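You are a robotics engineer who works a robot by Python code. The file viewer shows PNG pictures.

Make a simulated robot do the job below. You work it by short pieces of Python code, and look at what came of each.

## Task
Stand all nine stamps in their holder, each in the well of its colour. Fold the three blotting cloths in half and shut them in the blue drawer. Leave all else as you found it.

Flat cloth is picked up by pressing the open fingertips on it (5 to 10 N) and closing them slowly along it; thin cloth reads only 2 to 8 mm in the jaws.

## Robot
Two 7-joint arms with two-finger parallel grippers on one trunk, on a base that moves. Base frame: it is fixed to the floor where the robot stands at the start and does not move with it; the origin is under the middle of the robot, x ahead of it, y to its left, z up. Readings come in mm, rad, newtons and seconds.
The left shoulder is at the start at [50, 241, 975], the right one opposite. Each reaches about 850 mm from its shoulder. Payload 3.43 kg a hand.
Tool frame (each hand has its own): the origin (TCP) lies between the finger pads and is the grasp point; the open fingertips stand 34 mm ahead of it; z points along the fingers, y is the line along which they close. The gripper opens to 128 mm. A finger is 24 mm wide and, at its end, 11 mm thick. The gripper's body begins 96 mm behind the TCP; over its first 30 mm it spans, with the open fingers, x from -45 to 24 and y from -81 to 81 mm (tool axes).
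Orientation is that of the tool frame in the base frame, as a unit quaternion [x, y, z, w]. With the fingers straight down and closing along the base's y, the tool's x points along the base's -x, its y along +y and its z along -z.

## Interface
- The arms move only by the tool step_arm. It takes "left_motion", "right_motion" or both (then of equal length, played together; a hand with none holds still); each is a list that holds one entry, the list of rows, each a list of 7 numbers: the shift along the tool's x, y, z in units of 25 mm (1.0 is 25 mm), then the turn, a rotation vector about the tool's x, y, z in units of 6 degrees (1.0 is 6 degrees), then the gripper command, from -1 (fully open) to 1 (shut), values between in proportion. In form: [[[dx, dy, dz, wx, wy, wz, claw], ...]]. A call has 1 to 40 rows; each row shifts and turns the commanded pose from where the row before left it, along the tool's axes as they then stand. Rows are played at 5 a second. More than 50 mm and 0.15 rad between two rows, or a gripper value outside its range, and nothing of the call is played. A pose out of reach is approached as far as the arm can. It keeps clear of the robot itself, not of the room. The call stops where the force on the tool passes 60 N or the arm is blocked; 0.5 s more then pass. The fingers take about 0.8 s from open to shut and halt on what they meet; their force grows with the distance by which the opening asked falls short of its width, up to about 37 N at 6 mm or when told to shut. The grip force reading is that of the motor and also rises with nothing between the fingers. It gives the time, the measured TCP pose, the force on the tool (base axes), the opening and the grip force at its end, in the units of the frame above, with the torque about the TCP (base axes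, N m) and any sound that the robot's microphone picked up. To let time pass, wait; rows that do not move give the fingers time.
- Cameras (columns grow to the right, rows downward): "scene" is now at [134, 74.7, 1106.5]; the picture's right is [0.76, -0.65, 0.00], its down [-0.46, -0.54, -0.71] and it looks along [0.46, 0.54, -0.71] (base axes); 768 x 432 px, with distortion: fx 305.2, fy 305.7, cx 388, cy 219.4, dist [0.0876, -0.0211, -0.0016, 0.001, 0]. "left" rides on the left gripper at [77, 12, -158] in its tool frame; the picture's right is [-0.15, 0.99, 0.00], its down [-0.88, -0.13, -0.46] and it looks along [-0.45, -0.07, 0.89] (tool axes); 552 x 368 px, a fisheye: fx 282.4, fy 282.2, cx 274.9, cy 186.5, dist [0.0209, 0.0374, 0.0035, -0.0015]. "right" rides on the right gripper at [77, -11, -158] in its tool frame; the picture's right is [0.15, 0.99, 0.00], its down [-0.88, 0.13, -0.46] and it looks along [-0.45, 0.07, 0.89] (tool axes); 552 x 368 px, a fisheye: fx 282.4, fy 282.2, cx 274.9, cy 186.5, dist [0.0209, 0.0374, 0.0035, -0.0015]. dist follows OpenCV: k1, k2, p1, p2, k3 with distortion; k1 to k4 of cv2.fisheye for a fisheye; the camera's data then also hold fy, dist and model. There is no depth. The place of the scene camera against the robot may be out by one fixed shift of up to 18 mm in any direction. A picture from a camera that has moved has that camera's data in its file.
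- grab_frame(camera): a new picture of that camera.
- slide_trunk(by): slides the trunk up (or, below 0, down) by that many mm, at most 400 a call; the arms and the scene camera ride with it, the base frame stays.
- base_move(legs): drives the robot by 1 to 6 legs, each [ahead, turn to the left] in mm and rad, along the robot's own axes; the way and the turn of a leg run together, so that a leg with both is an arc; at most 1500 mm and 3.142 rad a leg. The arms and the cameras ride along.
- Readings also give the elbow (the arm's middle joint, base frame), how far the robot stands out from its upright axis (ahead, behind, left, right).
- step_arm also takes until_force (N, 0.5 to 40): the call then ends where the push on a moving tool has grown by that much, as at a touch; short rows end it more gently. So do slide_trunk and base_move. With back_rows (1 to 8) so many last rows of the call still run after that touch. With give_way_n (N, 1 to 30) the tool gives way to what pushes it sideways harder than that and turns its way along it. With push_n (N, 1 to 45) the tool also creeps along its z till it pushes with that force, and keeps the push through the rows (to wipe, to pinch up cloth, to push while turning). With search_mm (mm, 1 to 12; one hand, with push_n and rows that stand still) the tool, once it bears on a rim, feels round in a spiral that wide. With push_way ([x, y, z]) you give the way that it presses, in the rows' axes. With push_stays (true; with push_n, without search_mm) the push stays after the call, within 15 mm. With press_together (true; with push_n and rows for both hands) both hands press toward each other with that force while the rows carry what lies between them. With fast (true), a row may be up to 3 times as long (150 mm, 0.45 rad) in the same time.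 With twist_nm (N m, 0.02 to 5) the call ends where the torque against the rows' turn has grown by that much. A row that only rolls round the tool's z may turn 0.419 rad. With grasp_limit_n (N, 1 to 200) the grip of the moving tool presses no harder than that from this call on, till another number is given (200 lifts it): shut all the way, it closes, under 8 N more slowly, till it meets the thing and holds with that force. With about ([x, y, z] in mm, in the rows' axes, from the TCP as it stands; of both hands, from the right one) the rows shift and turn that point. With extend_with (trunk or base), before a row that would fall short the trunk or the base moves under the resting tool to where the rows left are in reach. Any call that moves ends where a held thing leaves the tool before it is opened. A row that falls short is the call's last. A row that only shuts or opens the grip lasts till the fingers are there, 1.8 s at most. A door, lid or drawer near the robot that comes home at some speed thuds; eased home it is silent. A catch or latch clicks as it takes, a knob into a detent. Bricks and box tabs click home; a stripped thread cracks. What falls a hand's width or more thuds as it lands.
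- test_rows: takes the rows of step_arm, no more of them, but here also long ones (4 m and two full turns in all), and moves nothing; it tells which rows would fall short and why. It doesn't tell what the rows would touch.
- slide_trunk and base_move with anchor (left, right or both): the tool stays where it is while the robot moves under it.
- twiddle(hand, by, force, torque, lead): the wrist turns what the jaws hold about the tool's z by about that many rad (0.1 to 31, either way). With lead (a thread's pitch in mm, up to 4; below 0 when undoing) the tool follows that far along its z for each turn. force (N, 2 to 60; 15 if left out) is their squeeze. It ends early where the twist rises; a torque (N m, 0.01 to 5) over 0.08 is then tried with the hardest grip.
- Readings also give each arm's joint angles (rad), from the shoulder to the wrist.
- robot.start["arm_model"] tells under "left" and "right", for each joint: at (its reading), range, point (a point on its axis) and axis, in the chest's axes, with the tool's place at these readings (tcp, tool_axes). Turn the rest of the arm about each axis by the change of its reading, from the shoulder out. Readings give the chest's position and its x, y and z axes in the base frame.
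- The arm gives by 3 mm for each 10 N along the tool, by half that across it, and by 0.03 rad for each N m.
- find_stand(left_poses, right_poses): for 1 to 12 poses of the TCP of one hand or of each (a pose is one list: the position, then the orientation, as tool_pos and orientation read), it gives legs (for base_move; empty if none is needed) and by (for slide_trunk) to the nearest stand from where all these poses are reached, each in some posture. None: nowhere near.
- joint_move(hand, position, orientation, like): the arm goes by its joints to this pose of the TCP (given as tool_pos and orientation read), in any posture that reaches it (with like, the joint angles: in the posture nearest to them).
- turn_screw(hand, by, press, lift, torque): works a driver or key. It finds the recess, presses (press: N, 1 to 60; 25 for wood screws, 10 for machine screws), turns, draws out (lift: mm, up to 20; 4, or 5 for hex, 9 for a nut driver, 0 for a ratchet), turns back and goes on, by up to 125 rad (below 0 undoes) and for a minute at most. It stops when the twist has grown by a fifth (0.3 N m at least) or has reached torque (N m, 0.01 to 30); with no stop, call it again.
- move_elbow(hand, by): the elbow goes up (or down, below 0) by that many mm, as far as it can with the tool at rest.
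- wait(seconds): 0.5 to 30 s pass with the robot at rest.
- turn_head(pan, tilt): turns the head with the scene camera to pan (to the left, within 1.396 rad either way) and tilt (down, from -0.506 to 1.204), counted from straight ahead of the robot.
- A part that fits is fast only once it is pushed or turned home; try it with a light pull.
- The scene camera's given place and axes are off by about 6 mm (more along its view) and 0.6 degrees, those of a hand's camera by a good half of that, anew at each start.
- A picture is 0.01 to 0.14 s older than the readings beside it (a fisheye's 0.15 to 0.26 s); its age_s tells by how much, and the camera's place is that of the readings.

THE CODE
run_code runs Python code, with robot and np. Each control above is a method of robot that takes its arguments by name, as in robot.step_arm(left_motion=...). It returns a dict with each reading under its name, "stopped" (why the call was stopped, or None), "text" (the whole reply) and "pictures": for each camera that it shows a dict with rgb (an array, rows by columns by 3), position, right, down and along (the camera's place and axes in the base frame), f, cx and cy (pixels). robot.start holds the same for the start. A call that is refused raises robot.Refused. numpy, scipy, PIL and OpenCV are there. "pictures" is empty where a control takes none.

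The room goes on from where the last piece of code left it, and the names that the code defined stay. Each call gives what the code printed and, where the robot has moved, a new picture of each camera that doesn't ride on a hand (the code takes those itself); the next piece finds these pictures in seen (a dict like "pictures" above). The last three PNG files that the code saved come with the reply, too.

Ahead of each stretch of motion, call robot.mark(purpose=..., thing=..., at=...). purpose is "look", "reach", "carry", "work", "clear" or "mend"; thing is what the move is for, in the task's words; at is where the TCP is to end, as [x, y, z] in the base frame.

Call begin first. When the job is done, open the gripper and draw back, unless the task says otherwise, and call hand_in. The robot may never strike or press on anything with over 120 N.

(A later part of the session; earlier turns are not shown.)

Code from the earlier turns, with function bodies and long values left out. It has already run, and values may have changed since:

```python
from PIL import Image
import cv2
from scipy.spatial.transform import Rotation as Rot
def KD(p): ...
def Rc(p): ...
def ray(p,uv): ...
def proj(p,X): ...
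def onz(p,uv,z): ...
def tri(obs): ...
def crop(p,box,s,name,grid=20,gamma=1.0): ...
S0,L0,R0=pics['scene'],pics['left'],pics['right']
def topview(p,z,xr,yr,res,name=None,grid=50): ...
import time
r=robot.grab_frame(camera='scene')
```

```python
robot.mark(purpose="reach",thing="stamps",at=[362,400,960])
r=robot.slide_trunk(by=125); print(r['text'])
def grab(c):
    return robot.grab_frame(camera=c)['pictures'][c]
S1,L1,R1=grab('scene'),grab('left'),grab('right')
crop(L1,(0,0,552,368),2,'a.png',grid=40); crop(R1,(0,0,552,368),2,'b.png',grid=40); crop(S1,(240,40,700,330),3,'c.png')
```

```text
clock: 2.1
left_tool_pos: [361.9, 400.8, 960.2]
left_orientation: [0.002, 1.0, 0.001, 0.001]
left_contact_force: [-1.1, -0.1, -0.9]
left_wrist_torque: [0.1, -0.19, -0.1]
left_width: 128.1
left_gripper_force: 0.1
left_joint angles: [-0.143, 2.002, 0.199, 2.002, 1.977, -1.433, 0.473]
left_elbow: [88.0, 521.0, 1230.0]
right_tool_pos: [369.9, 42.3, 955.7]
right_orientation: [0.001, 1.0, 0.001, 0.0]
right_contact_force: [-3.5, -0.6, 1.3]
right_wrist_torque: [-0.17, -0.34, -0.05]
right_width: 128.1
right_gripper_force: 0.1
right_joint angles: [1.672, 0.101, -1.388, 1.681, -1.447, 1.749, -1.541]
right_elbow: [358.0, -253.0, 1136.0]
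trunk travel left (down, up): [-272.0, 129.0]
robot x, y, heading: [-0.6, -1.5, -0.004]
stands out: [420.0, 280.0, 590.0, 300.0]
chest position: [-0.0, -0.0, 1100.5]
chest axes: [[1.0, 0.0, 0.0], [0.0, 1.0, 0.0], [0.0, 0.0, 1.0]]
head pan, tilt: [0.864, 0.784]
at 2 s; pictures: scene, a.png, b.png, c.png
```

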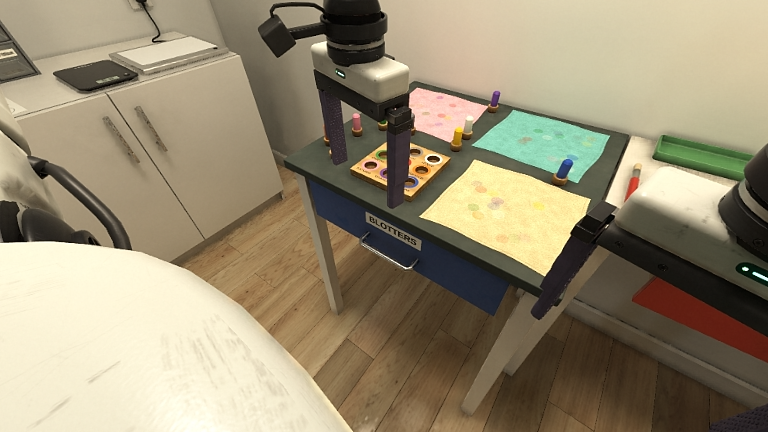

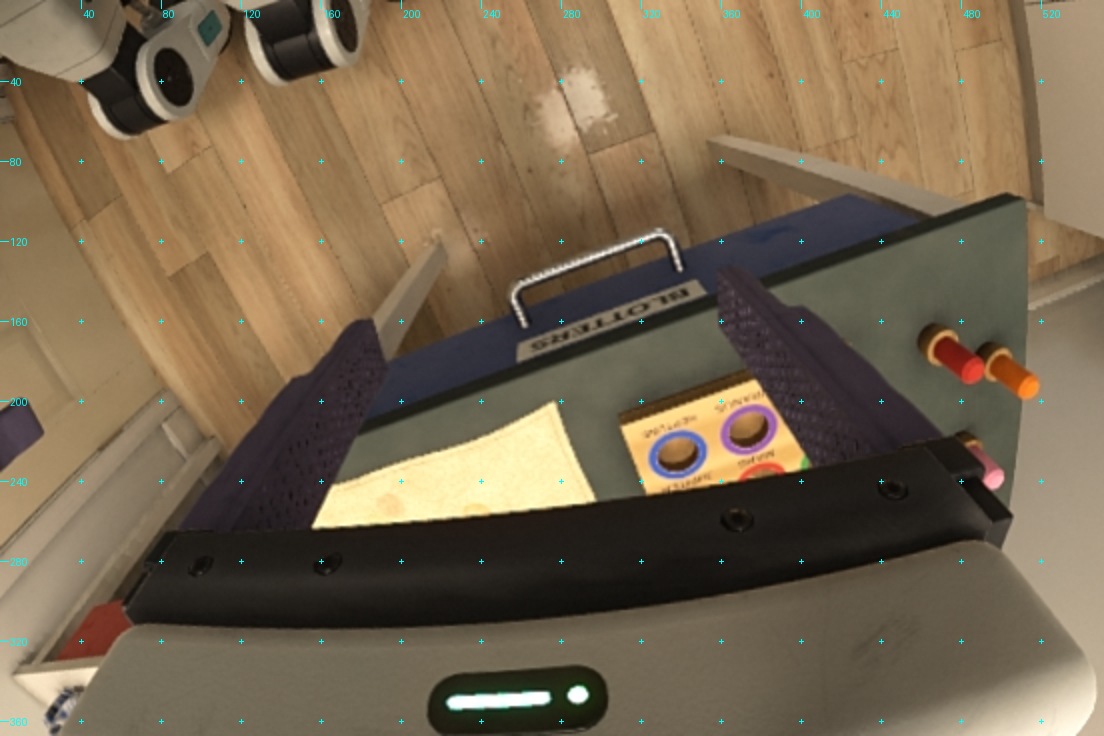

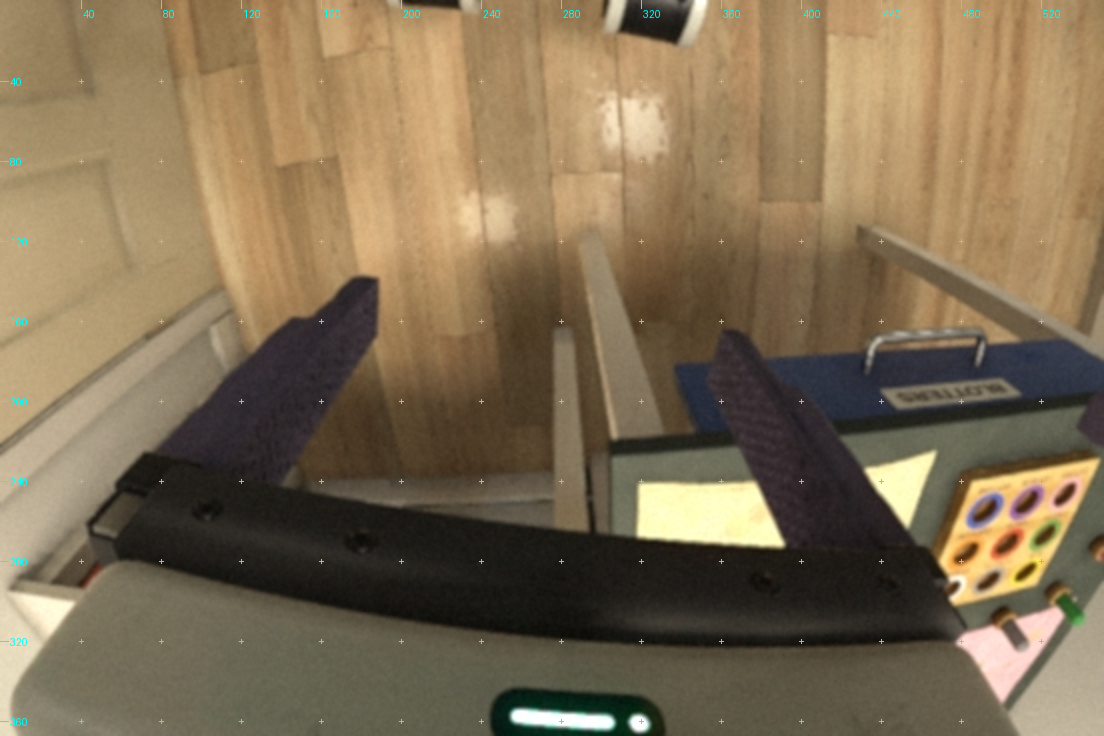

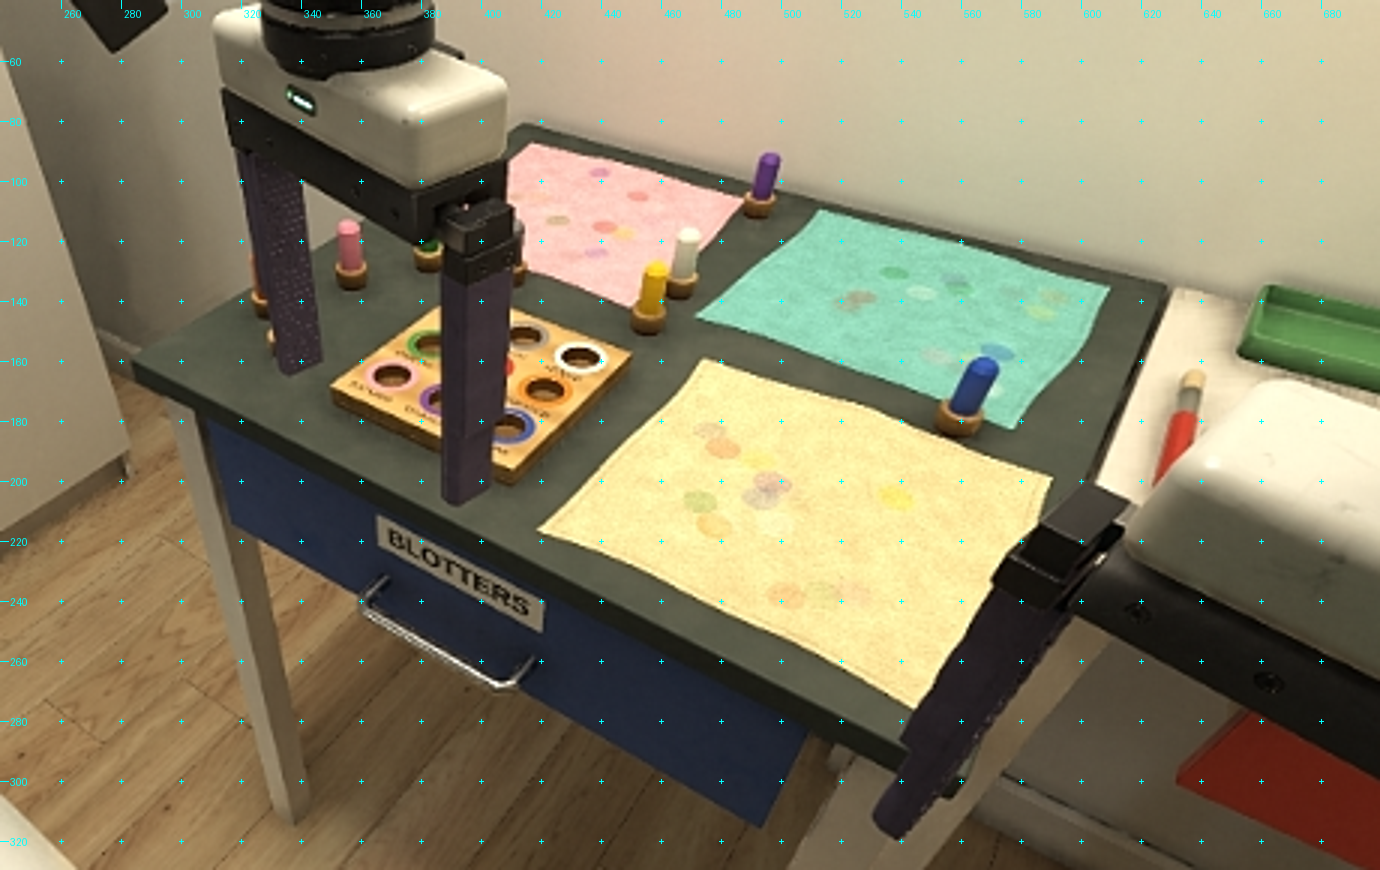

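```python
print('right knee',tri([(L1,(66,68)),(R1,(214,2))]))
print('left knee',tri([(L1,(152,39)),(R1,(325,19))]))
print('table NL',tri([(S0,(269,111.5)),(S1,(284,160.5)),(L1,(511,99))]))
print('table FL',tri([(S0,(417,40)),(S1,(414,80.5))]))
print('table FR',tri([(S0,(661,85)),(S1,(629.5,134.5))]))
print('table NR',onz(R1,(305,226),779))
print('yellow corner',tri([(S0,(424,165)),(R0,(512,275)),(S1,(419,216)),(L1,(277,200)),(R1,(468,224.5))]))
print('wall right',onz(R1,[(88,35),(110,135)],0))
AM=robot.start['arm_model']
def fk(h,q):
    m=AM[h]; R=np.eye(3); t=np.zeros(3); pts=[];axs=[]
    for i in range(7):
        a=np.array(m['axis'][i]);a=a/np.linalg.norm(a);p=np.array(m['point'][i])
        pts.append(R@p+t);axs.append(R@a)
        Ri=Rot.from_rotvec(a*(q[i]-m['at'][i])).as_matrix()
        t=R@(p-Ri@p)+t; R=R@Ri
    return R@np.array(m['tcp'])+t, R@np.array(m['tool_axes']).T, np.array(pts), np.array(axs)
from scipy.optimize import least_squares
def ik(h,P,Rm,q0,w=0.02):
    rg=np.array(AM[h]['range']); lo=rg[:,0]+0.03;hi=rg[:,1]-0.03
    q0=np.clip(q0,lo+1e-3,hi-1e-3)
    def f(q):
        p,R,_,_=fk(h,q)
        return np.r_[(p-P)/10,Rot.from_matrix(R@Rm.T).as_rotvec()*20,w*(q-q0)]
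    s=least_squares(f,q0,bounds=(lo,hi),max_nfev=60)
    return s.x,np.linalg.norm(s.fun[:3])*10,np.linalg.norm(s.fun[3:6])/20
def ori(yaw=0,tilt=0,roll=0):
    # tool down, tilted forward by tilt (deg) in heading yaw (deg); roll about tool z
    R0=np.array([[-1,0,0],[0,1,0],[0,0,-1.]])
    return Rot.from_euler('z',yaw,degrees=True).as_matrix()@Rot.from_euler('y',-tilt,degrees=True).as_matrix()@R0@Rot.from_euler('z',roll,degrees=True).as_matrix()
np.set_printoptions(precision=2,suppress=True,linewidth=160)
print(ori(0,30))
for h,q in (('left',r['left_joint angles']),('right',r['right_joint angles'])):
    print(fk(h,q)[0],fk(h,q)[2])
```

```text
right knee (array([ 194.3, -114.8,  474.1]), [array([0.3, 0.8]), array([ 0., -1.])])
left knee (array([194.1, 130.4, 444.1]), [array([0.3, 1.2]), array([ 0.2, -1.3])])
table NL (array([360.4, 738. , 790.8]), [array([1. , 0.1]), array([ 0.5, -0.1]), array([ 1. , -1.8])])
table FL (array([949.2, 883.1, 795.8]), [array([-0.2,  0. ]), array([0.2, 0. ])])
table FR (array([1107.1,  235.5,  794.2]), [array([0.1, 0. ]), array([-0.1, -0. ])])
table NR [519.3 107.9 779. ]
yellow corner (array([482. , 383.7, 783.2]), [array([-0.9,  1.2]), array([ 0.7, -1. ]), array([-0.7, -0.2]), array([-0.5,  4.7]), array([-0.3, -1. ])])
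wall right [[ 264.7 -762.6    0. ]
 [ 704.6 -663.6    0. ]]
[[-0.87  0.    0.5 ]
 [ 0.    1.    0.  ]
 [-0.5   0.   -0.87]]
[ 361.61  400.67 -140.69] [[ 50.   176.8    0.  ]
 [ 50.   241.2    0.  ]
 [ 55.52 325.61  38.47]
 [ 88.34 521.1  129.02]
 [182.24 493.31 123.58]
 [361.72 400.47  95.31]
 [361.73 400.52  40.31]]
[ 369.41   42.64 -144.97] [[  50.   -176.7     0.  ]
 [  50.   -241.1     0.  ]
 [ 142.03 -250.51    9.34]
 [ 358.47 -252.81   34.95]
 [ 375.54 -158.27   54.56]
 [ 369.63   42.35   91.03]
 [ 369.6    42.37   36.03]]
at 2 s; pictures: none, as the robot has not moved
```

```python
robot.mark(purpose="reach",thing="stamps",at=[570,520,956])
r=robot.base_move(legs=[[0,1.2],[330,0],[135,-0.967]]); print(r['text'])
if not r['stopped']:
    r=robot.turn_head(pan=0.0,tilt=1.0); print(r['text'])
S2,L2,R2=grab('scene'),grab('left'),grab('right')
print({k:v for k,v in S2.items() if k!='rgb'})
crop(L2,(0,0,552,368),2,'a.png',grid=40); crop(R2,(0,0,552,368),2,'b.png',grid=40); crop(S2,(0,0,768,432),2,'c.png',grid=40)
```

```text
clock: 9.9
left_tool_pos: [459.9, 876.9, 960.2]
left_orientation: [-0.124, 0.992, 0.001, 0.001]
left_contact_force: [0.9, -0.7, 0.5]
left_wrist_torque: [0.21, 0.19, -0.17]
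left_width: 128.1
left_gripper_force: 0.0
left_joint angles: [-0.147, 2.005, 0.202, 2.0, 1.977, -1.431, 0.473]
left_elbow: [165.0, 925.0, 1230.0]
right_tool_pos: [556.9, 532.0, 956.0]
right_orientation: [-0.125, 0.992, 0.001, 0.0]
right_contact_force: [-0.9, 0.0, 0.2]
right_wrist_torque: [-0.3, -0.02, -0.04]
right_width: 128.1
right_gripper_force: 0.1
right_joint angles: [1.672, 0.101, -1.388, 1.679, -1.447, 1.751, -1.543]
right_elbow: [620.0, 243.0, 1136.0]
trunk travel left (down, up): [-272.0, 129.0]
robot x, y, heading: [207.0, 395.4, 0.25]
stands out: [420.0, 280.0, 590.0, 300.0]
chest position: [209.0, 398.4, 1100.5]
chest axes: [[0.9682, 0.2502, 0.0002], [-0.2502, 0.9682, -0.0002], [-0.0003, 0.0001, 1.0]]
head pan, tilt: [0.864, 0.784]
clock: 11.5
left_tool_pos: [460.5, 876.8, 960.3]
left_orientation: [-0.124, 0.992, 0.001, 0.001]
left_contact_force: [0.9, -0.8, 0.4]
left_wrist_torque: [0.21, 0.2, -0.16]
left_width: 128.1
left_gripper_force: 0.1
left_joint angles: [-0.147, 2.005, 0.202, 2.0, 1.977, -1.431, 0.473]
left_elbow: [165.0, 925.0, 1230.0]
right_tool_pos: [557.2, 531.7, 956.0]
right_orientation: [-0.125, 0.992, 0.001, 0.0]
right_contact_force: [-0.7, -1.3, 0.4]
right_wrist_torque: [-0.04, 0.06, -0.01]
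right_width: 128.1
right_gripper_force: 0.1
right_joint angles: [1.672, 0.101, -1.388, 1.679, -1.447, 1.751, -1.543]
right_elbow: [620.0, 243.0, 1136.0]
trunk travel left (down, up): [-272.0, 129.0]
robot x, y, heading: [207.1, 395.4, 0.25]
stands out: [420.0, 280.0, 590.0, 300.0]
chest position: [209.4, 398.3, 1100.5]
chest axes: [[0.9683, 0.2499, 0.0], [-0.2499, 0.9683, 0.0], [0.0, 0.0, 1.0]]
head pan, tilt: [0.002, 0.998]
{'position': array([ 357.2,  436.5, 1212.1]), 'right': array([ 0.25, -0.97,  0.  ]), 'down': array([-0.81, -0.21, -0.54]), 'along': array([ 0.52,  0.14, -0.84]), 'f': 305.2, 'cx': 388.0, 'cy': 219.4, 'fy': 305.7, 'dist': array([ 0.09, -0.02, -0.  ,  0.  ,  0.  ]), 'model': 'radial', 'age_s': 0.107}
at 11 s; pictures: scene, a.png, b.png, c.png
```

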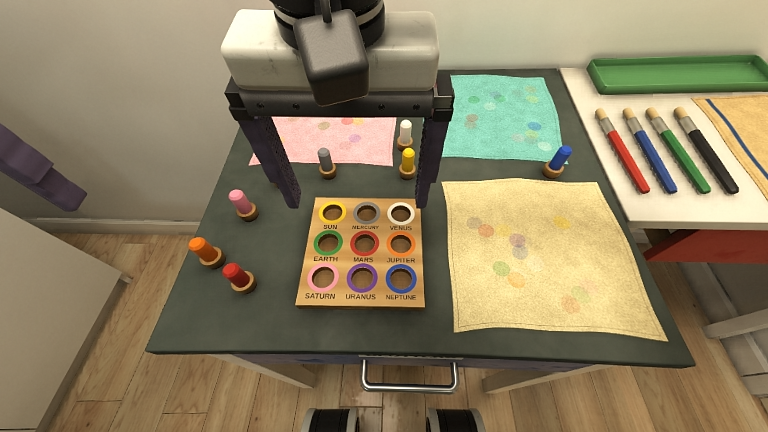

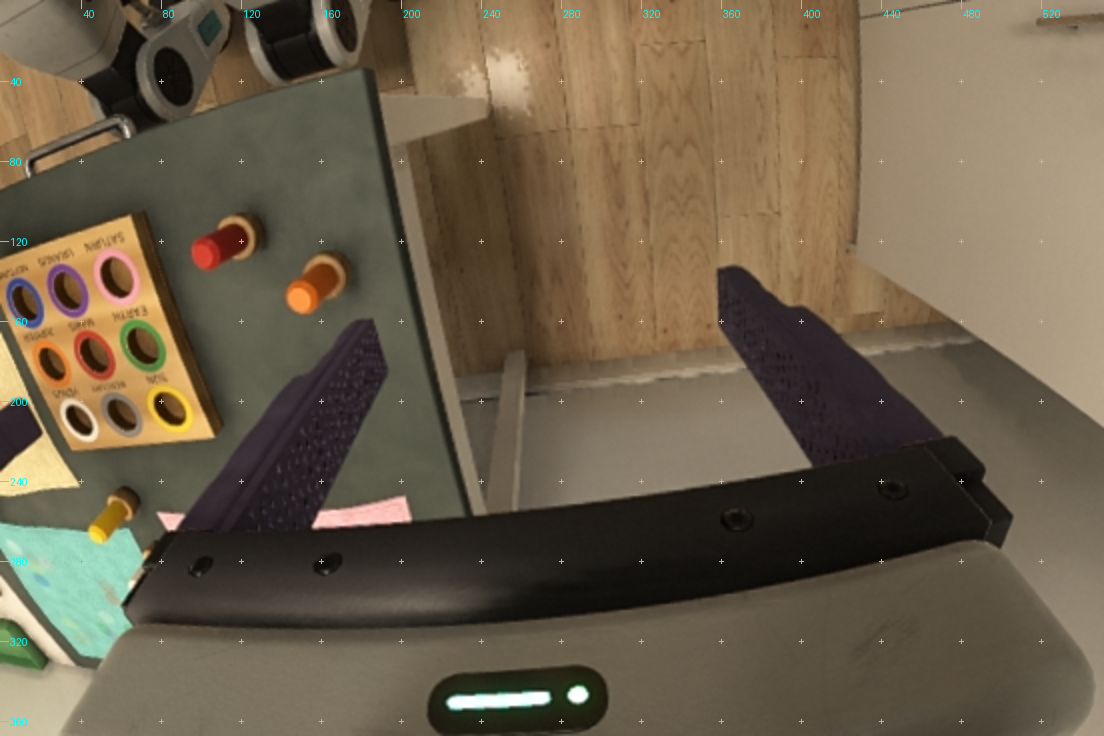

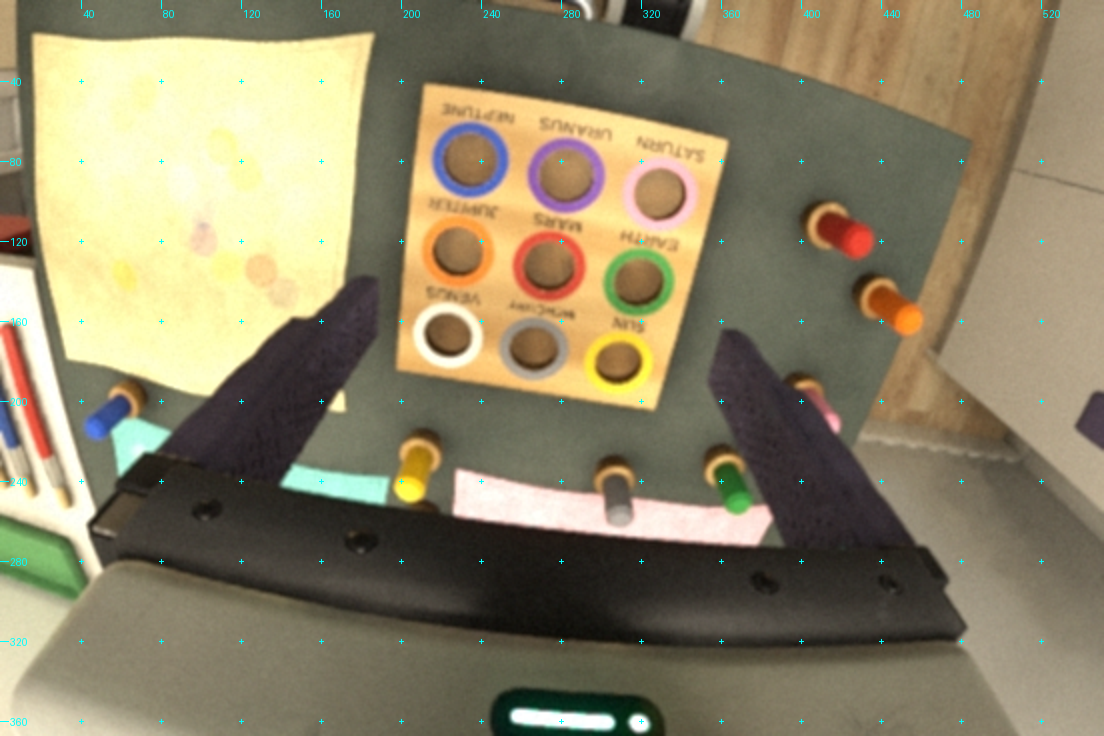

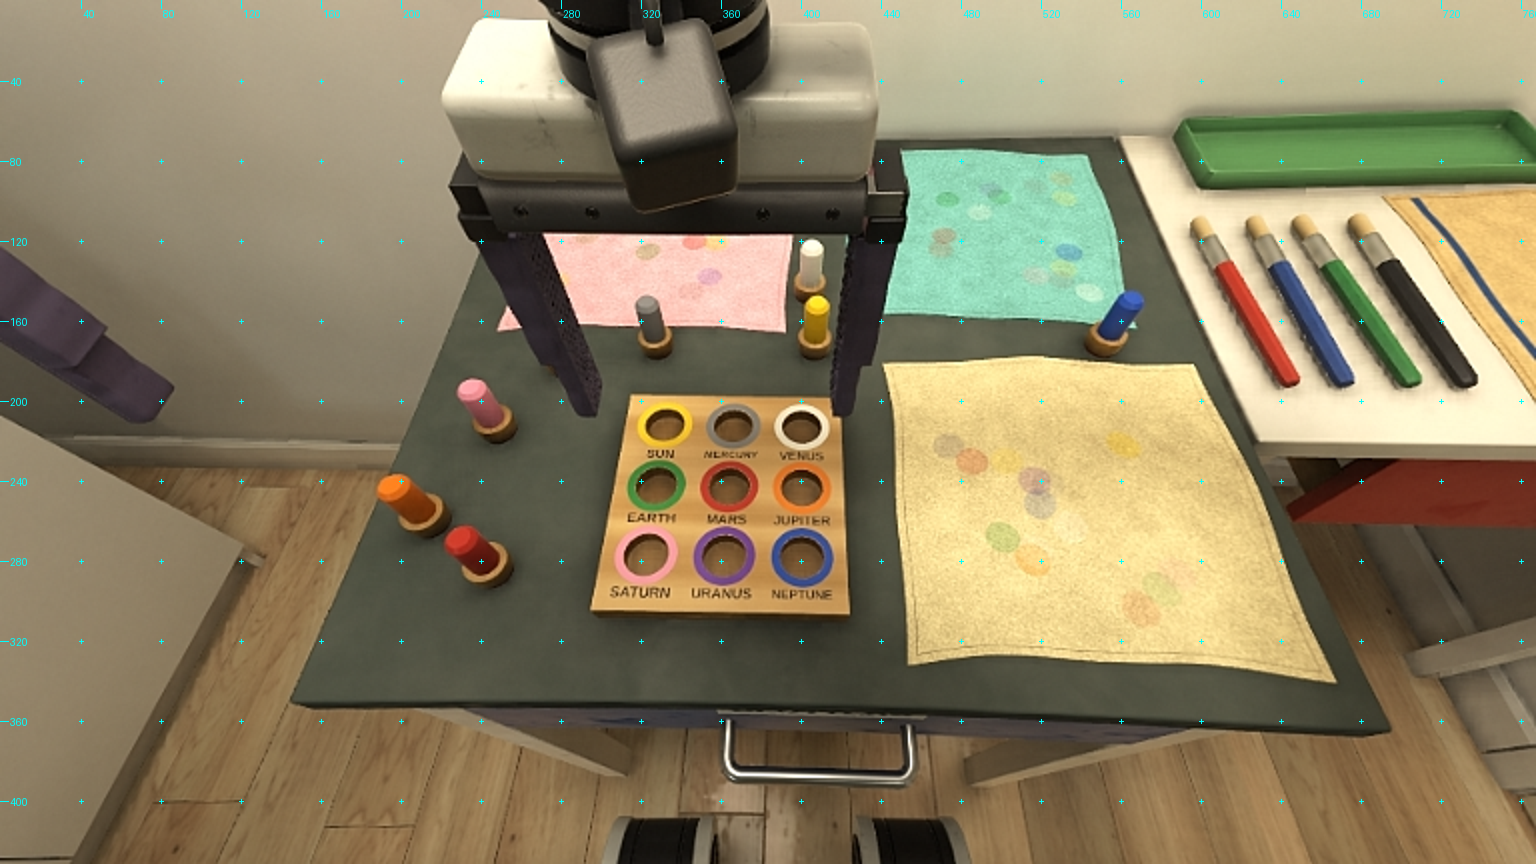

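```python
O=np.array([209.4,398.3,0.]); HD=np.arctan2(0.2499,0.9683); RW=Rot.from_euler('z',HD).as_matrix()
def toB(p): return np.array(p,float)@RW.T+O
def toW(p): return (np.array(p,float)-O)@RW
def picW(p,cam):
    q=dict(p); q['position']=toW(p['position']); q['cam']=cam
    for k in('right','down','along'): q[k]=np.array(p[k],float)@RW
    U,_,Vt=np.linalg.svd(Rc(q)); M=U@Vt; q['right'],q['down'],q['along']=M
    return q
raw={'S0':picW(S0,'scene'),'S1':picW(S1,'scene'),'S2':picW(S2,'scene'),'L0':picW(L0,'left'),'L1':picW(L1,'left'),'L2':picW(L2,'left'),'R0':picW(R0,'right'),'R1':picW(R1,'right'),'R2':picW(R2,'right')}
names=['yellow','grey','white','green','red','orange','pink','purple','blue']
ini={'S2':[(332,212.5),(366.5,212.5),(400.5,213),(328,242.5),(364.5,243),(400.7,243.5),(322.5,277.5),(362,278),(400.7,278.5)],
'R2':[(309,180.5),(267,174),(223.5,167),(319.5,141),(274.5,133),(228.5,125.5),(330,96.5),(283,87.5),(235,79.5)],
'L2':[(84.5,204.5),(60.5,207),(39.5,209),(71.5,172.5),(47.5,177.5),(26,182),(58.5,139),(34,145.5),(12.5,151.5)]}
for i,n in enumerate(names):
    print(n,*tri([(raw[k],ini[k][i]) for k in ini]))
from scipy.ndimage import map_coordinates
def samp(p,P):
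    uv=proj(p,P.reshape(-1,3)); a=p['rgb'].astype(float)
    return np.stack([map_coordinates(a[...,c],[uv[:,1],uv[:,0]],order=1,mode='nearest') for c in range(3)],-1).reshape(P.shape[:-1]+(3,))
def fitcirc(p,c,r0,win=3.0,angs=None,it=3):
    c=np.array(c,float); r=r0
    an=np.radians(np.arange(0,360,6) if angs is None else angs); D=np.c_[np.cos(an),np.sin(an),0*an]
    for k in range(it):
        rs=np.arange(r-win-1,r+win+1.01,0.25)
        v=samp(p,c+D[:,None,:]*rs[None,:,None])
        g=np.linalg.norm(v[:,8:]-v[:,:-8],axis=-1); rr=rs[4:-4]
        g2=np.clip(g-0.7*g.max(1,keepdims=True),0,None); re=(g2*rr).sum(1)/(g2.sum(1)+1e-9)
        pts=c[:2]+D[:,:2]*re[:,None]
        s=least_squares(lambda x:np.linalg.norm(pts-x[:2],axis=1)-x[2],[c[0],c[1],r],loss='cauchy',f_scale=0.4)
        c[:2]=s.x[:2]; r=s.x[2]; win=max(1.5,win*0.7)
    return c,r,np.median(np.abs(s.fun))
a=topview(raw['R2'],800,(260,480),(-30,180),0.33,'a.png',grid=20)
a=topview(raw['S2'],800,(260,480),(-30,180),0.33,'b.png',grid=20)
```

```text
yellow [434.3   93.32 798.7 ] [array([-0.8, -1.1]), array([-0.9, -2.7]), array([0.4, 0.9])]
grey [433.32  38.8  798.47] [array([-1.9, -0.4]), array([-2.4, -2.8]), array([0.4, 1.4])]
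white [432.29 -16.2  797.06] [array([-2.3,  0.1]), array([-3. , -2.7]), array([0.5, 1.7])]
green [380.79  95.03 797.12] [array([-1.3, -1.8]), array([-1.5, -4.2]), array([0.7, 1.2])]
red [380.04  40.04 796.17] [array([-2.1, -1.6]), array([-2.8, -3.8]), array([0.7, 1. ])]
orange [378.87 -15.19 795.93] [array([-2.6, -1.3]), array([-3.7, -3.4]), array([0.8, 0.7])]
pink [326.4   96.62 796.17] [array([-1.1, -3.3]), array([-1.7, -4.7]), array([1., 0.])]
purple [325.26  41.26 795.3 ] [array([-2.2, -3. ]), array([-3.2, -4.9]), array([1.1, 0.3])]
blue [323.84 -13.85 795.02] [array([-2.9, -2.4]), array([-4.2, -4.4]), array([1.2, 0.3])]
at 11 s; pictures: a.png, b.png
```

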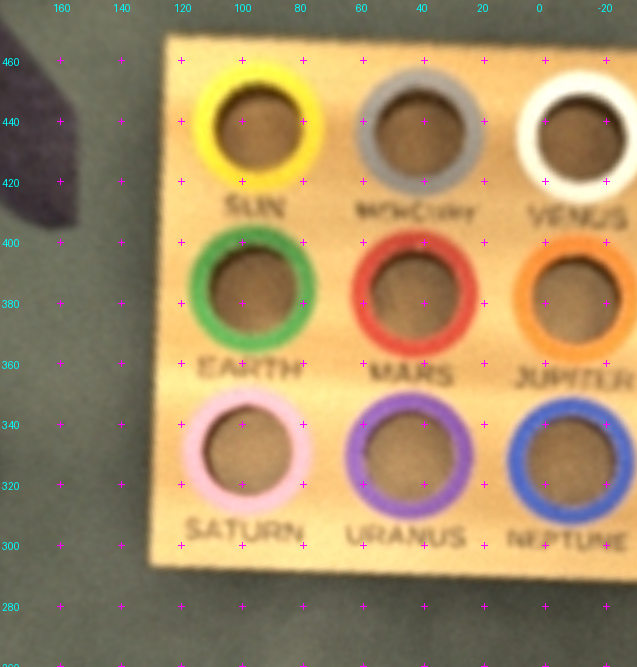

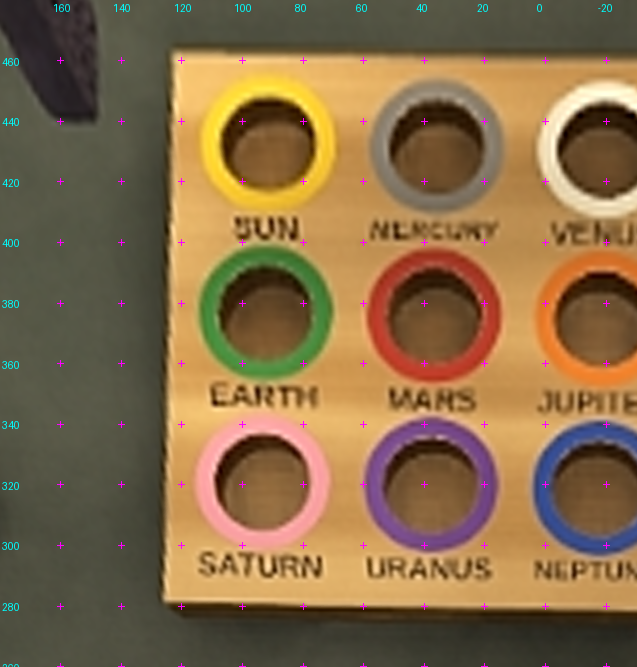

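```python
def mont(items,name,s=6,cols=4,gamma=1.0):
    from PIL import ImageDraw
    ims=[]
    for p,c,hw,*mk in items:
        x0,y0=int(round(c[0]))-hw,int(round(c[1]))-hw
        a=p['rgb'];a=(255*(a/255.)**gamma).astype(np.uint8)
        im=Image.fromarray(a).crop((x0,y0,x0+2*hw,y0+2*hw)).resize((2*hw*s,2*hw*s),Image.BICUBIC); d=ImageDraw.Draw(im)
        for x in range((x0//10+1)*10,x0+2*hw,10):
            X=(x-x0+.5)*s; d.text((X-8,0),str(x),fill=(0,255,255))
            for y in range((y0//10+1)*10,y0+2*hw,10):
                Y=(y-y0+.5)*s; d.line([(X-1,Y),(X+1,Y)],fill=(0,255,255)); d.line([(X,Y-1),(X,Y+1)],fill=(0,255,255))
        for y in range((y0//10+1)*10,y0+2*hw,10): d.text((0,(y-y0+.5)*s-5),str(y),fill=(0,255,255))
        if mk:
            for u,v in np.array(mk[0]).reshape(-1,2):
                X,Y=(u-x0+.5)*s,(v-y0+.5)*s; d.ellipse([X-1,Y-1,X+1,Y+1],fill=(255,0,255))
        ims.append(im)
    w=max(i.size[0] for i in ims); rows=(len(ims)+cols-1)//cols
    M=Image.new('RGB',(w*min(cols,len(ims)),w*rows))
    for k,i in enumerate(ims): M.paste(i,((k%cols)*w,(k//cols)*w))
    M.save(name)
def toolW(r,h): return toW(r[h+'_tool_pos']), RW.T@Rot.from_quat(r[h+'_orientation']).as_matrix()
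cur=r
it=[]
for h,k,k2 in (('left','L2','L1'),('right','R2','R0')):
    P,Rm=toolW(r,h)
    print(h,P,(raw[k]['position']-P)@Rm, Rc(raw[k])@Rm)
    for sg in(-1,1):
        pts=np.array([[x,sg*y,34] for x in(-12,12) for y in(64,75)])
        uv=proj(raw[k],P+pts@Rm.T); print(uv.ravel())
        it.append((raw[k],uv.mean(0),28,uv)); it.append((raw[k2],uv.mean(0),28,uv))
mont(it,'a.png',s=6,gamma=0.6)
P,Rm=toolW(r,'right')
it=[]
for sg in(-1,1):
    pts=np.array([[x,sg*y,34] for x in(-12,12) for y in(64,75)])
    uv=proj(raw['S2'],P+pts@Rm.T); it.append((raw['S2'],uv.mean(0),25,uv))
mont(it,'b.png',s=8,gamma=0.6)
```

```text
left [362.71 400.57 960.3 ] [  78.53   11.44 -158.76] [[-0.15  0.99  0.  ]
 [-0.88 -0.13 -0.45]
 [-0.45 -0.07  0.89]]
[197.63 188.98 184.92 190.75 189.54 161.12 176.41 163.32]
[361.02 167.13 374.62 165.39 360.16 137.22 374.36 135.63]
right [370.1   42.25 956.  ] [  77.59  -10.98 -158.44] [[ 0.15  0.99  0.  ]
 [-0.88  0.13 -0.45]
 [-0.45  0.06  0.89]]
[189.34 166.08 175.72 164.34 190.18 136.06 175.96 134.48]
[353.26 188.04 366.02 189.83 361.36 160.03 374.54 162.25]
at 11 s; pictures: a.png, b.png
```

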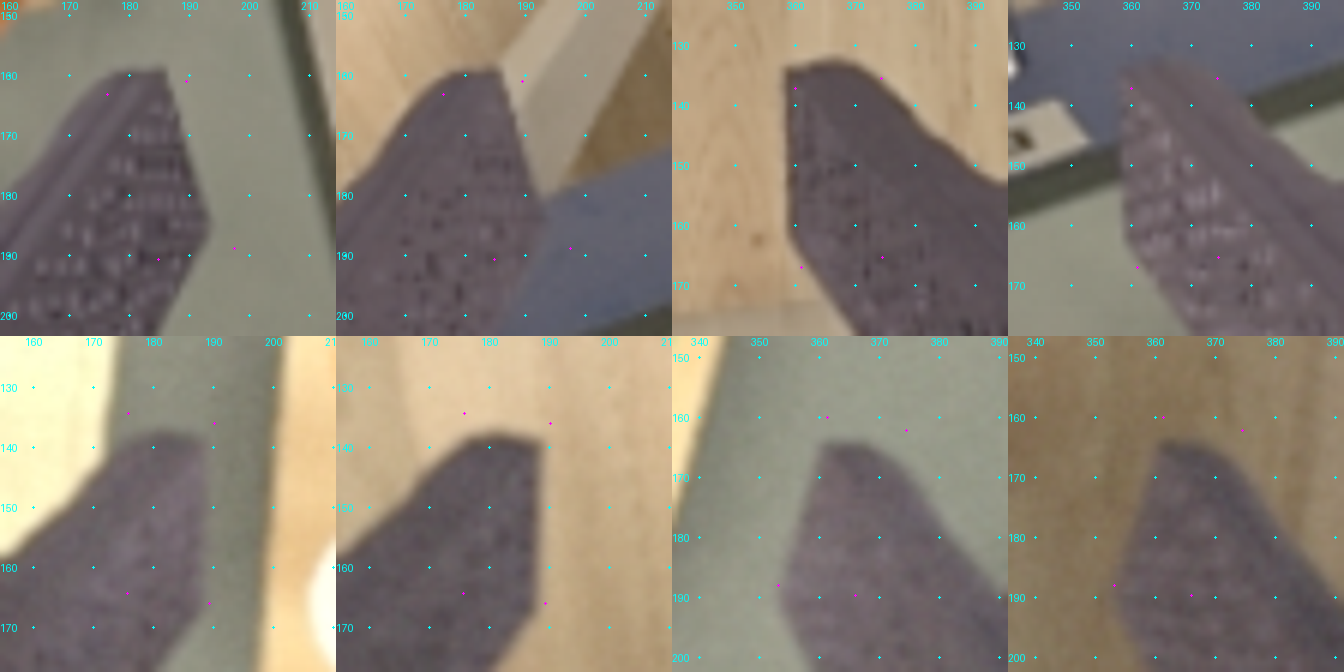

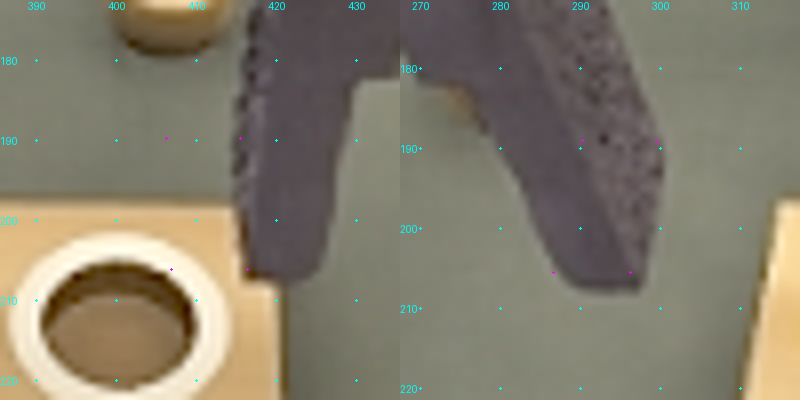

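```python
WO=[]  # (pic, well idx, uv)
def ringobs(p,uv0,z=800,ro=21.3,ri=15.3):
    c0=onz(p,uv0,z)
    c1,r1,e1=fitcirc(p,c0,ro,2.5); c2,r2,e2=fitcirc(p,c0,ri,2.5)
    return c1,r1,e1,c2,r2,e2
ini['R1']=[(512.5,285.5),(493.5,289.5),None,(522,266.5),(502.5,271.5),(481.5,276.5),(532,246),(513,250),(492.5,254)]
ini['L1']=[None]*7+[(374,213.5),(339,226)]
ini['S1']=[None,None,(433,158.5),None,None,(421.5,169.5),(370.3,165),None,None]
ini['S0']=[None,None,(439.5,107.7),None,None,(426,118),None,None,None]
ini['R0']=[None,(527.7,336.7),(506.3,344),None,None,(519,326),None,None,(534,304.5)]
for k in ini:
    for i,uv in enumerate(ini[k]):
        if uv is None: continue
        c1,r1,e1,c2,r2,e2=ringobs(raw[k],uv)
        u1,u2=proj(raw[k],c1),proj(raw[k],c2)
        print(k,names[i],u1,u2,'%.1f %.1f  e %.2f %.2f'%(r1,r2,e1,e2))
        w1,w2=1/(e1+.1)**2,1/(e2+.1)**2
        WO.append((k,i,(u1*w1+u2*w2)/(w1+w2)))
mont([(raw['S2'],(146,351),15),(raw['S2'],(694,365),15),(raw['S2'],(558,68),15),(raw['L2'],(183,35),15),(raw['R2'],(485,71),15),(raw['L1'],(511,99),15),(raw['R1'],(305,226),15),(raw['S1'],(284,160),15),(raw['S0'],(269,111),15),(raw['S1'],(629,134),15),(raw['S0'],(661,85),15),(raw['S2'],(454,332),15),(raw['R2'],(186,16),15),(raw['S2'],(668,341),15),(raw['R2'],(16,16),15)],'a.png',s=9,cols=5)
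```

```text
S2 yellow [332.06 211.78] [332.09 211.95] 22.2 15.7  e 0.18 0.14
S2 grey [366.27 212.39] [366.24 212.54] 22.2 15.6  e 0.14 0.17
S2 white [400.46 212.94] [400.43 213.04] 22.2 15.9  e 0.16 0.15
S2 green [327.8 242. ] [327.74 242.22] 22.1 15.5  e 0.10 0.11
S2 red [364.17 242.65] [364.15 242.78] 22.1 15.5  e 0.11 0.18
S2 orange [400.52 243.24] [400.47 243.38] 22.3 15.7  e 0.14 0.12
S2 pink [322.65 276.64] [322.68 276.72] 22.0 15.9  e 0.14 0.10
S2 purple [361.68 277.16] [361.6  277.39] 22.1 15.6  e 0.09 0.12
S2 blue [400.66 277.92] [400.56 278.23] 22.0 15.6  e 0.08 0.10
R2 yellow [308.88 181.11] [308.86 181.12] 21.2 14.6  e 0.13 0.09
R2 grey [266.42 174.33] [266.59 174.05] 21.1 14.8  e 0.14 0.10
R2 white [223.36 167.6 ] [223.52 167.29] 21.7 14.6  e 0.10 0.07
R2 green [319.08 141.  ] [319.07 140.8 ] 20.9 14.8  e 0.09 0.16
R2 red [274.1  132.95] [274.24 132.84] 20.9 14.9  e 0.08 0.13
R2 orange [228.37 125.53] [228.39 125.58] 21.1 14.7  e 0.12 0.11
R2 pink [329.72  96.79] [329.72  96.82] 21.3 14.9  e 0.15 0.08
R2 purple [282.68  87.44] [282.82  87.6 ] 21.0 15.1  e 0.10 0.08
R2 blue [234.6   79.65] [234.62  79.61] 20.9 15.1  e 0.06 0.07
L2 yellow [ 84.41 204.25] [ 84.47 204.06] 21.3 15.0  e 0.21 0.12
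L2 grey [ 60.27 207.19] [ 60.55 207.06] 21.4 14.7  e 0.20 0.16
L2 white [ 39.01 209.84] [ 39.14 209.82] 21.4 14.9  e 0.16 0.15
L2 green [ 70.78 172.69] [ 71.06 172.54] 21.1 14.7  e 0.14 0.15
L2 red [ 46.6  177.43] [ 46.79 177.28] 21.2 14.6  e 0.11 0.26
L2 orange [ 25.29 181.7 ] [ 25.56 181.63] 21.9 14.8  e 0.20 0.19
L2 pink [ 57.62 138.44] [ 57.91 138.38] 21.1 15.1  e 0.19 0.14
L2 purple [ 33.27 145.18] [ 33.44 145.13] 21.2 14.5  e 0.11 0.17
L2 blue [ 11.93 151.28] [ 12.04 151.2 ] 21.2 14.3  e 0.18 0.28
R1 yellow [512.47 285.57] [512.43 285.58] 16.6 13.9  e 0.19 0.14
R1 grey [493.38 289.73] [493.59 289.88] 18.0 14.2  e 0.27 0.10
R1 green [522.1  266.68] [521.73 266.93] 19.4 14.8  e 0.22 0.16
R1 red [502.89 271.6 ] [502.25 271.64] 19.5 15.0  e 0.20 0.19
R1 orange [481.13 276.91] [482.33 276.08] 17.9 14.5  e 0.21 0.17
R1 pink [531.62 245.74] [531.98 246.65] 19.1 13.8  e 0.37 0.13
R1 purple [512.91 250.69] [512.43 250.37] 20.0 15.3  e 0.20 0.30
R1 blue [492.02 255.03] [492.19 253.66] 20.5 16.3  e 0.10 0.22
L1 purple [374.13 214.75] [374.09 214.54] 20.8 14.6  e 0.12 0.18
L1 blue [338.61 227.19] [338.62 226.85] 20.8 14.6  e 0.14 0.09
S1 white [433.07 158.58] [433.11 158.75] 22.6 15.4  e 0.28 0.28
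S1 orange [421.1  169.66] [421.16 169.65] 22.3 15.4  e 0.41 0.19
S1 pink [369.93 165.83] [370.34 164.84] 19.9 15.3  e 0.49 0.28
S0 white [439.56 107.86] [439.54 107.76] 22.8 15.3  e 0.28 0.23
S0 orange [426.13 118.08] [426.14 118.13] 22.5 15.6  e 0.33 0.26
R0 grey [528.15 336.45] [527.69 336.76] 18.1 14.3  e 0.28 0.14
R0 white [507.03 344.02] [506.11 343.99] 19.3 13.2  e 0.49 0.15
R0 orange [518.82 326.16] [518.92 325.97] 17.4 14.1  e 0.27 0.11
R0 blue [533.8  304.83] [533.52 304.36] 20.2 14.3  e 0.23 0.21
at 11 s; pictures: a.png
```

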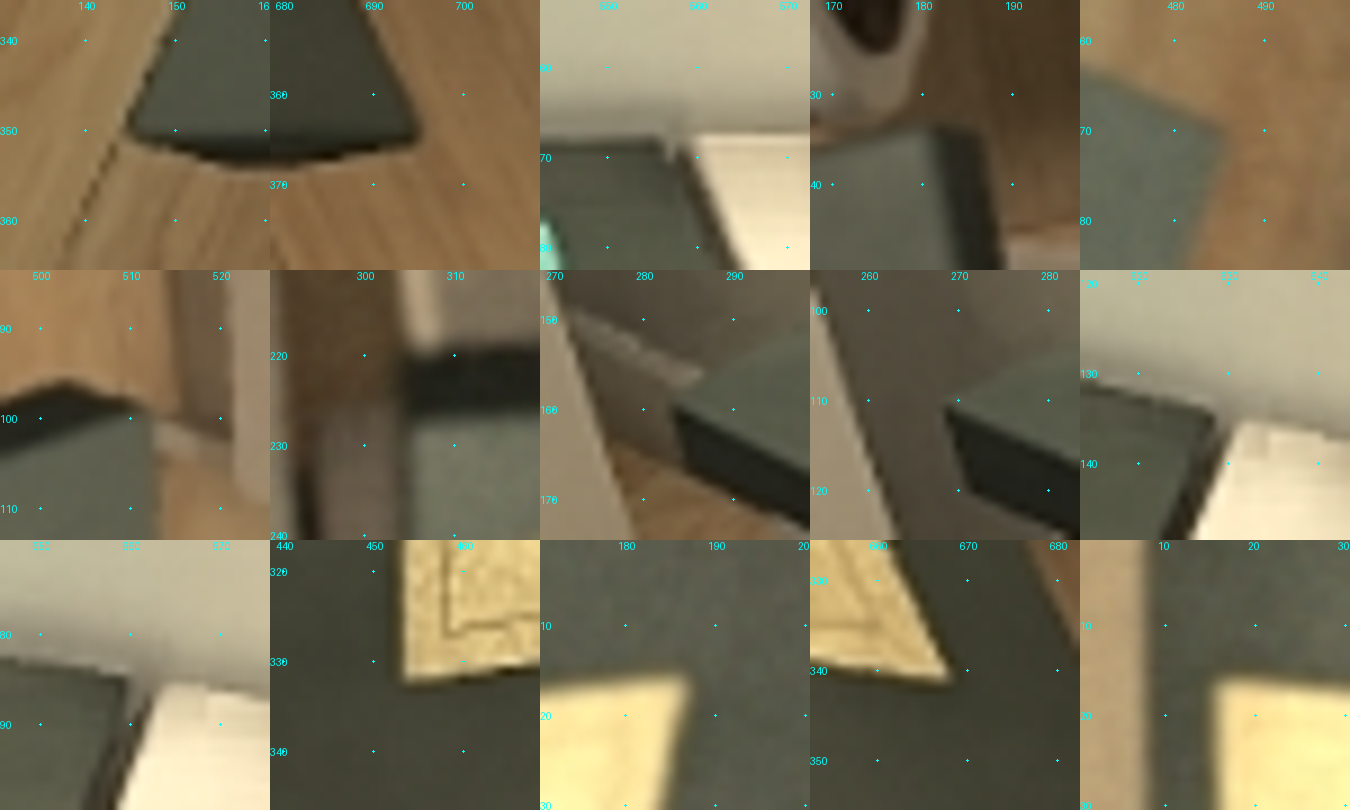

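```python
PO=[('S2','NL',(144.3,350.7)),('L2','NL',(181,33.7)),('R2','NL',(486,70)),('L1','NL',(512.3,98.5)),('S1','NL',(283,159)),('S0','NL',(268.5,110.5)),
('S2','NR',(695.5,365)),('R1','NR',(304.7,226.7)),('S2','FR',(556,68.3)),('S1','FR',(628.5,134.7)),('S0','FR',(659.7,85.3)),
('S2','cNL',(453.3,332.5)),('R2','cNL',(187.2,15.7)),('S2','cNR',(668.7,341.4)),('R2','cNR',(15.5,15.8)),('S0','cNL',(423.7,165.2)),('R0','cNL',(512.3,274.8)),('S1','cNL',(418.5,216)),('L1','cNL',(277,200)),('R1','cNL',(468,224.5))]
PN={'NL':[230,330],'NR':[230,-340],'FR':[860,-340],'cNL':[260,-80],'cNR':[260,-330]}
TP={'L2':toolW(r,'left'),'R2':toolW(r,'right')}
FO=[('L2','L2',-1,1,(186,158.7)),('L2','L2',-1,-1,(193.5,184.5)),('L2','L2',1,1,(358.3,133.5)),('L2','L2',1,-1,(358.8,161.5)),
('R2','R2',-1,1,(188.7,138.7)),('R2','R2',-1,-1,(188,166.5)),('R2','R2',1,1,(360.8,164)),('R2','R2',1,-1,(353,190)),
('S2','R2',-1,1,(416.3,207.3)),('S2','R2',1,1,(297.5,208)),('S2','R2',1,-1,(300.5,191.5))]
WO=[w for w in WO if not(w[0]=='S1' and w[1]==6)]
GR=np.array([[1-i//3,1-i%3] for i in range(9)],float)
def wells(hp):
    c,s=np.cos(hp[3]),np.sin(hp[3]); g=GR*hp[4]
    return np.c_[hp[0]+c*g[:,0]-s*g[:,1],hp[1]+s*g[:,0]+c*g[:,1],np.full(9,hp[2])]
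def corr(p,cc,extra=None):
    q=dict(p); M=Rc(p); c=cc[p['cam']]
    pos=p['position']+c[3:6]@M
    if p['cam']=='scene': pos=pos+Rot.from_euler('z',p.get('hd',0)).apply(cc['shift'])
    M=Rot.from_rotvec(c[:3]).as_matrix().T@M
    if extra is not None:
        pos=pos+extra[3:6]; M=M@Rot.from_rotvec(extra[:3]).as_matrix().T
    q['position']=pos;q['right'],q['down'],q['along']=M
    return q
for k in('S0','S1'): raw[k]['hd']=-HD
HGRP={}  # picture -> holder-state index
def bundle(verbose=True):
    keys=list(raw); pn=list(PN); ng=max([0]+list(HGRP.values()))
    def unpack(x):
        cc={'scene':x[0:6],'left':x[6:12],'right':x[12:18],'shift':x[18:21]}
        odo=x[21:24]; hp=x[24:29]; zt=x[29]; fw=x[30:32]; i=32
        pts={n:np.r_[x[i+2*j:i+2*j+2],zt+(2 if n[0]=='c' else 0)] for j,n in enumerate(pn)}; i+=2*len(pn)
        ex={k:x[i+6*j:i+6*j+6] for j,k in enumerate(keys)}; i+=6*len(keys)
        hg=[np.zeros(3)]+[x[i+3*j:i+3*j+3] for j in range(ng)]
        return cc,odo,hp,zt,fw,pts,ex,hg
    def res(x,det=False):
        cc,odo,hp,zt,fw,pts,ex,hg=unpack(x); C={}
        for k in keys:
            q=corr(raw[k],cc,ex[k])
            if k[1:] in('0','1'):
                Rz=Rot.from_euler('z',odo[2]).as_matrix(); q['position']=Rz@q['position']+np.r_[odo[:2],0]
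                for a in('right','down','along'): q[a]=Rz@q[a]
            C[k]=q
        out=[];lab=[]
        for k in keys:
            ob=[w for w in WO if w[0]==k]
            if ob:
                g=hg[HGRP.get(k,0)]; W=wells(hp+np.array([g[0],g[1],0,g[2],0]))
                e=proj(C[k],W[[w[1] for w in ob]]).reshape(-1,2)-np.array([w[2] for w in ob]); out.append(e.ravel()/(0.5 if k in('R0','R1') else 0.2)); lab.append((k,'wells',np.abs(e).max()))
        for k,n,uv in PO: e=proj(C[k],pts[n])-uv; out.append(e/0.7); lab.append((k,n,e))
        for k,t,sg,sx,uv in FO:
            P,Rm=TP[t]; e=proj(corr(raw[k],cc),P+Rm@np.array([sx*fw[0],sg*64.05,fw[1]]))-uv; out.append(e/0.7); lab.append((k,'f',e))
        out+= [cc['scene']/[.008,.008,.008,4,4,7],cc['left']/[.005,.005,.005,2.5,2.5,3.5],cc['right']/[.005,.005,.005,2.5,2.5,3.5],cc['shift']/10,odo/[8,8,.015],(fw-[11.5,34])/[1,.7]]
        for k in keys: out.append(ex[k]/[.0015,.0015,.0015,.5,.5,.5])
        for g in hg[1:]: out.append(g/[5,5,.05])
        return lab if det else np.concatenate(out)
    x0=np.r_[np.zeros(24),380,40,798,-0.02,55,785,11.5,34,np.array([PN[n] for n in pn]).ravel(),np.zeros(6*len(keys)+3*ng)]
    s=least_squares(res,x0,x_scale='jac',loss='soft_l1',f_scale=2,max_nfev=25)
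    cc,odo,hp,zt,fw,pts,ex,hg=unpack(s.x); sd=np.sqrt(np.diag(np.linalg.inv(s.jac.T@s.jac)))
    for k in('scene','left','right'): print(k,np.degrees(cc[k][:3]),cc[k][3:])
    print('shift',cc['shift'],'odo',odo*[1,1,1000],'holder',hp*[1,1,1,57.3,1],'sd',sd[24:29],'zt',zt,sd[29],'fw',fw,'cost',s.cost,hg); print(pts)
    if verbose:
        for l in res(s.x,True): print(*l,end='; ')
    return cc,hp,zt,pts,hg
t0=time.time(); CC,HP,ZT,PT,HG=bundle(); print(time.time()-t0)
```

```text
scene [-0.24  0.11  0.37] [-4.92 -3.61 11.81]
left [-0.17  0.39  0.12] [0.75 2.37 2.46]
right [-0.02  0.07 -0.39] [ 0.52 -1.78  0.92]
shift [ 6.39  3.94 -7.84] odo [-0.52  2.76  0.08] holder [382.6   43.86 796.06  -1.45  53.86] sd [0.69 0.55 1.18 0.   0.13] zt 776.7843111587879 1.2047587913205997 fw [11.09 33.87] cost 16.054881718754682 [array([0., 0., 0.])]
{'NL': array([245.59, 309.7 , 776.78]), 'NR': array([ 228.38, -354.19,  776.78]), 'FR': array([ 832.82, -369.61,  776.78]), 'cNL': array([260.32, -75.22, 778.78]), 'cNR': array([ 253.84, -335.66,  778.78])}
S0 wells 0.03761946375266234; S1 wells 0.07728519828287972; S2 wells 0.11401862398236062; L1 wells 0.06016125947576256; L2 wells 0.07775460201335704; R0 wells 0.458590943194622; R1 wells 0.5826855163478513; R2 wells 0.10513296047619747; S2 NL [-0.11 -0.01]; L2 NL [-0.33 -0.29]; R2 NL [-0.03  0.33]; L1 NL [0.02 0.32]; S1 NL [-0.03  0.1 ]; S0 NL [-0.28 -0.11]; S2 NR [0.15 0.22]; R1 NR [0.26 0.53]; S2 FR [0.06 0.03]; S1 FR [-0.37 -0.03]; S0 FR [ 0.29 -0.13]; S2 cNL [-0.21 -0.26]; R2 cNL [-0.38  0.37]; S2 cNR [0.03 0.07]; R2 cNR [0.07 0.1 ]; S0 cNL [-0.51  0.17]; R0 cNL [-0.13 -0.45]; S1 cNL [-0.27  0.35]; L1 cNL [ 0.06 -0.14]; R1 cNL [-0.42 -0.06]; L2 f [-0.14 -0.49]; L2 f [-0.   -0.15]; L2 f [-0.1   0.17]; L2 f [0.3  0.23]; R2 f [0.16 0.1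 ]; R2 f [-0.02  0.09]; R2 f [-0.11 -0.07]; R2 f [-0.04 -0.2 ]; S2 f [-0.64  0.11]; S2 f [ 0.3 -0.4]; S2 f [ 0.33 -0.16]; 3.1515653133392334
at 11 s; pictures: none, as the robot has not moved
```

```python
def C(k): return corr(raw[k],CC)
tops={'red':[('S2',(229.5,269.5)),('R2',(429,121)),('L2',(101.5,126.5))],
'orange':[('S2',(195.5,243.5)),('R2',(454,159.5)),('L2',(150,149))],
'yellow':[('S2',(408.5,151.5)),('R2',(204.5,244)),('L2',(48.5,267))],
'blue':[('S2',(566,149.5)),('R2',(47,214))],
'grey':[('S2',(323,151)),('R2',(309.5,257))]}
for n,o in tops.items(): print(n,*tri([(C(k),uv) for k,uv in o]))
def stamp_pts(c,rb=14,hb=17,rh=9.5,H=68,z0=None,n=24):
    z0=ZT if z0 is None else z0
    an=np.linspace(0,2*np.pi,n,endpoint=False); D=np.c_[np.cos(an),np.sin(an),0*an]
    return np.vstack([np.r_[c[:2],z0+h]+r_*D for r_,h in((rb,0),(rb,hb),(rh,H))])
mont([(raw['S2'],(239,278),24),(raw['R2'],(418,114),24),(raw['L2'],(113,121),24),(raw['L2'],(158,140),24),(raw['S0'],(590,116),24),(raw['L0'],(530,224),24),(raw['S2'],(556,161),24),(raw['S0'],(466,87),24)],'a.png',s=8,gamma=0.75)
```

```text
red [326.44 207.28 833.59] [array([0.1, 0.2]), array([ 0.3, -0.6]), array([0.2, 0.8])]
orange [364.26 260.33 832.91] [array([0.5, 0.1]), array([0.4, 0.1]), array([ 0. , -0.1])]
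yellow [530.03 -25.24 832.94] [array([-0.2,  0.8]), array([-0.3,  0.5]), array([-0. ,  0.3])]
blue [ 531.62 -276.67  830.9 ] [array([-0.1,  0.3]), array([-0.2,  0.3])]
grey [506.28 105.68 859.69] [array([0.4, 0.1]), array([0.4, 0.1])]
at 11 s; pictures: a.png
```

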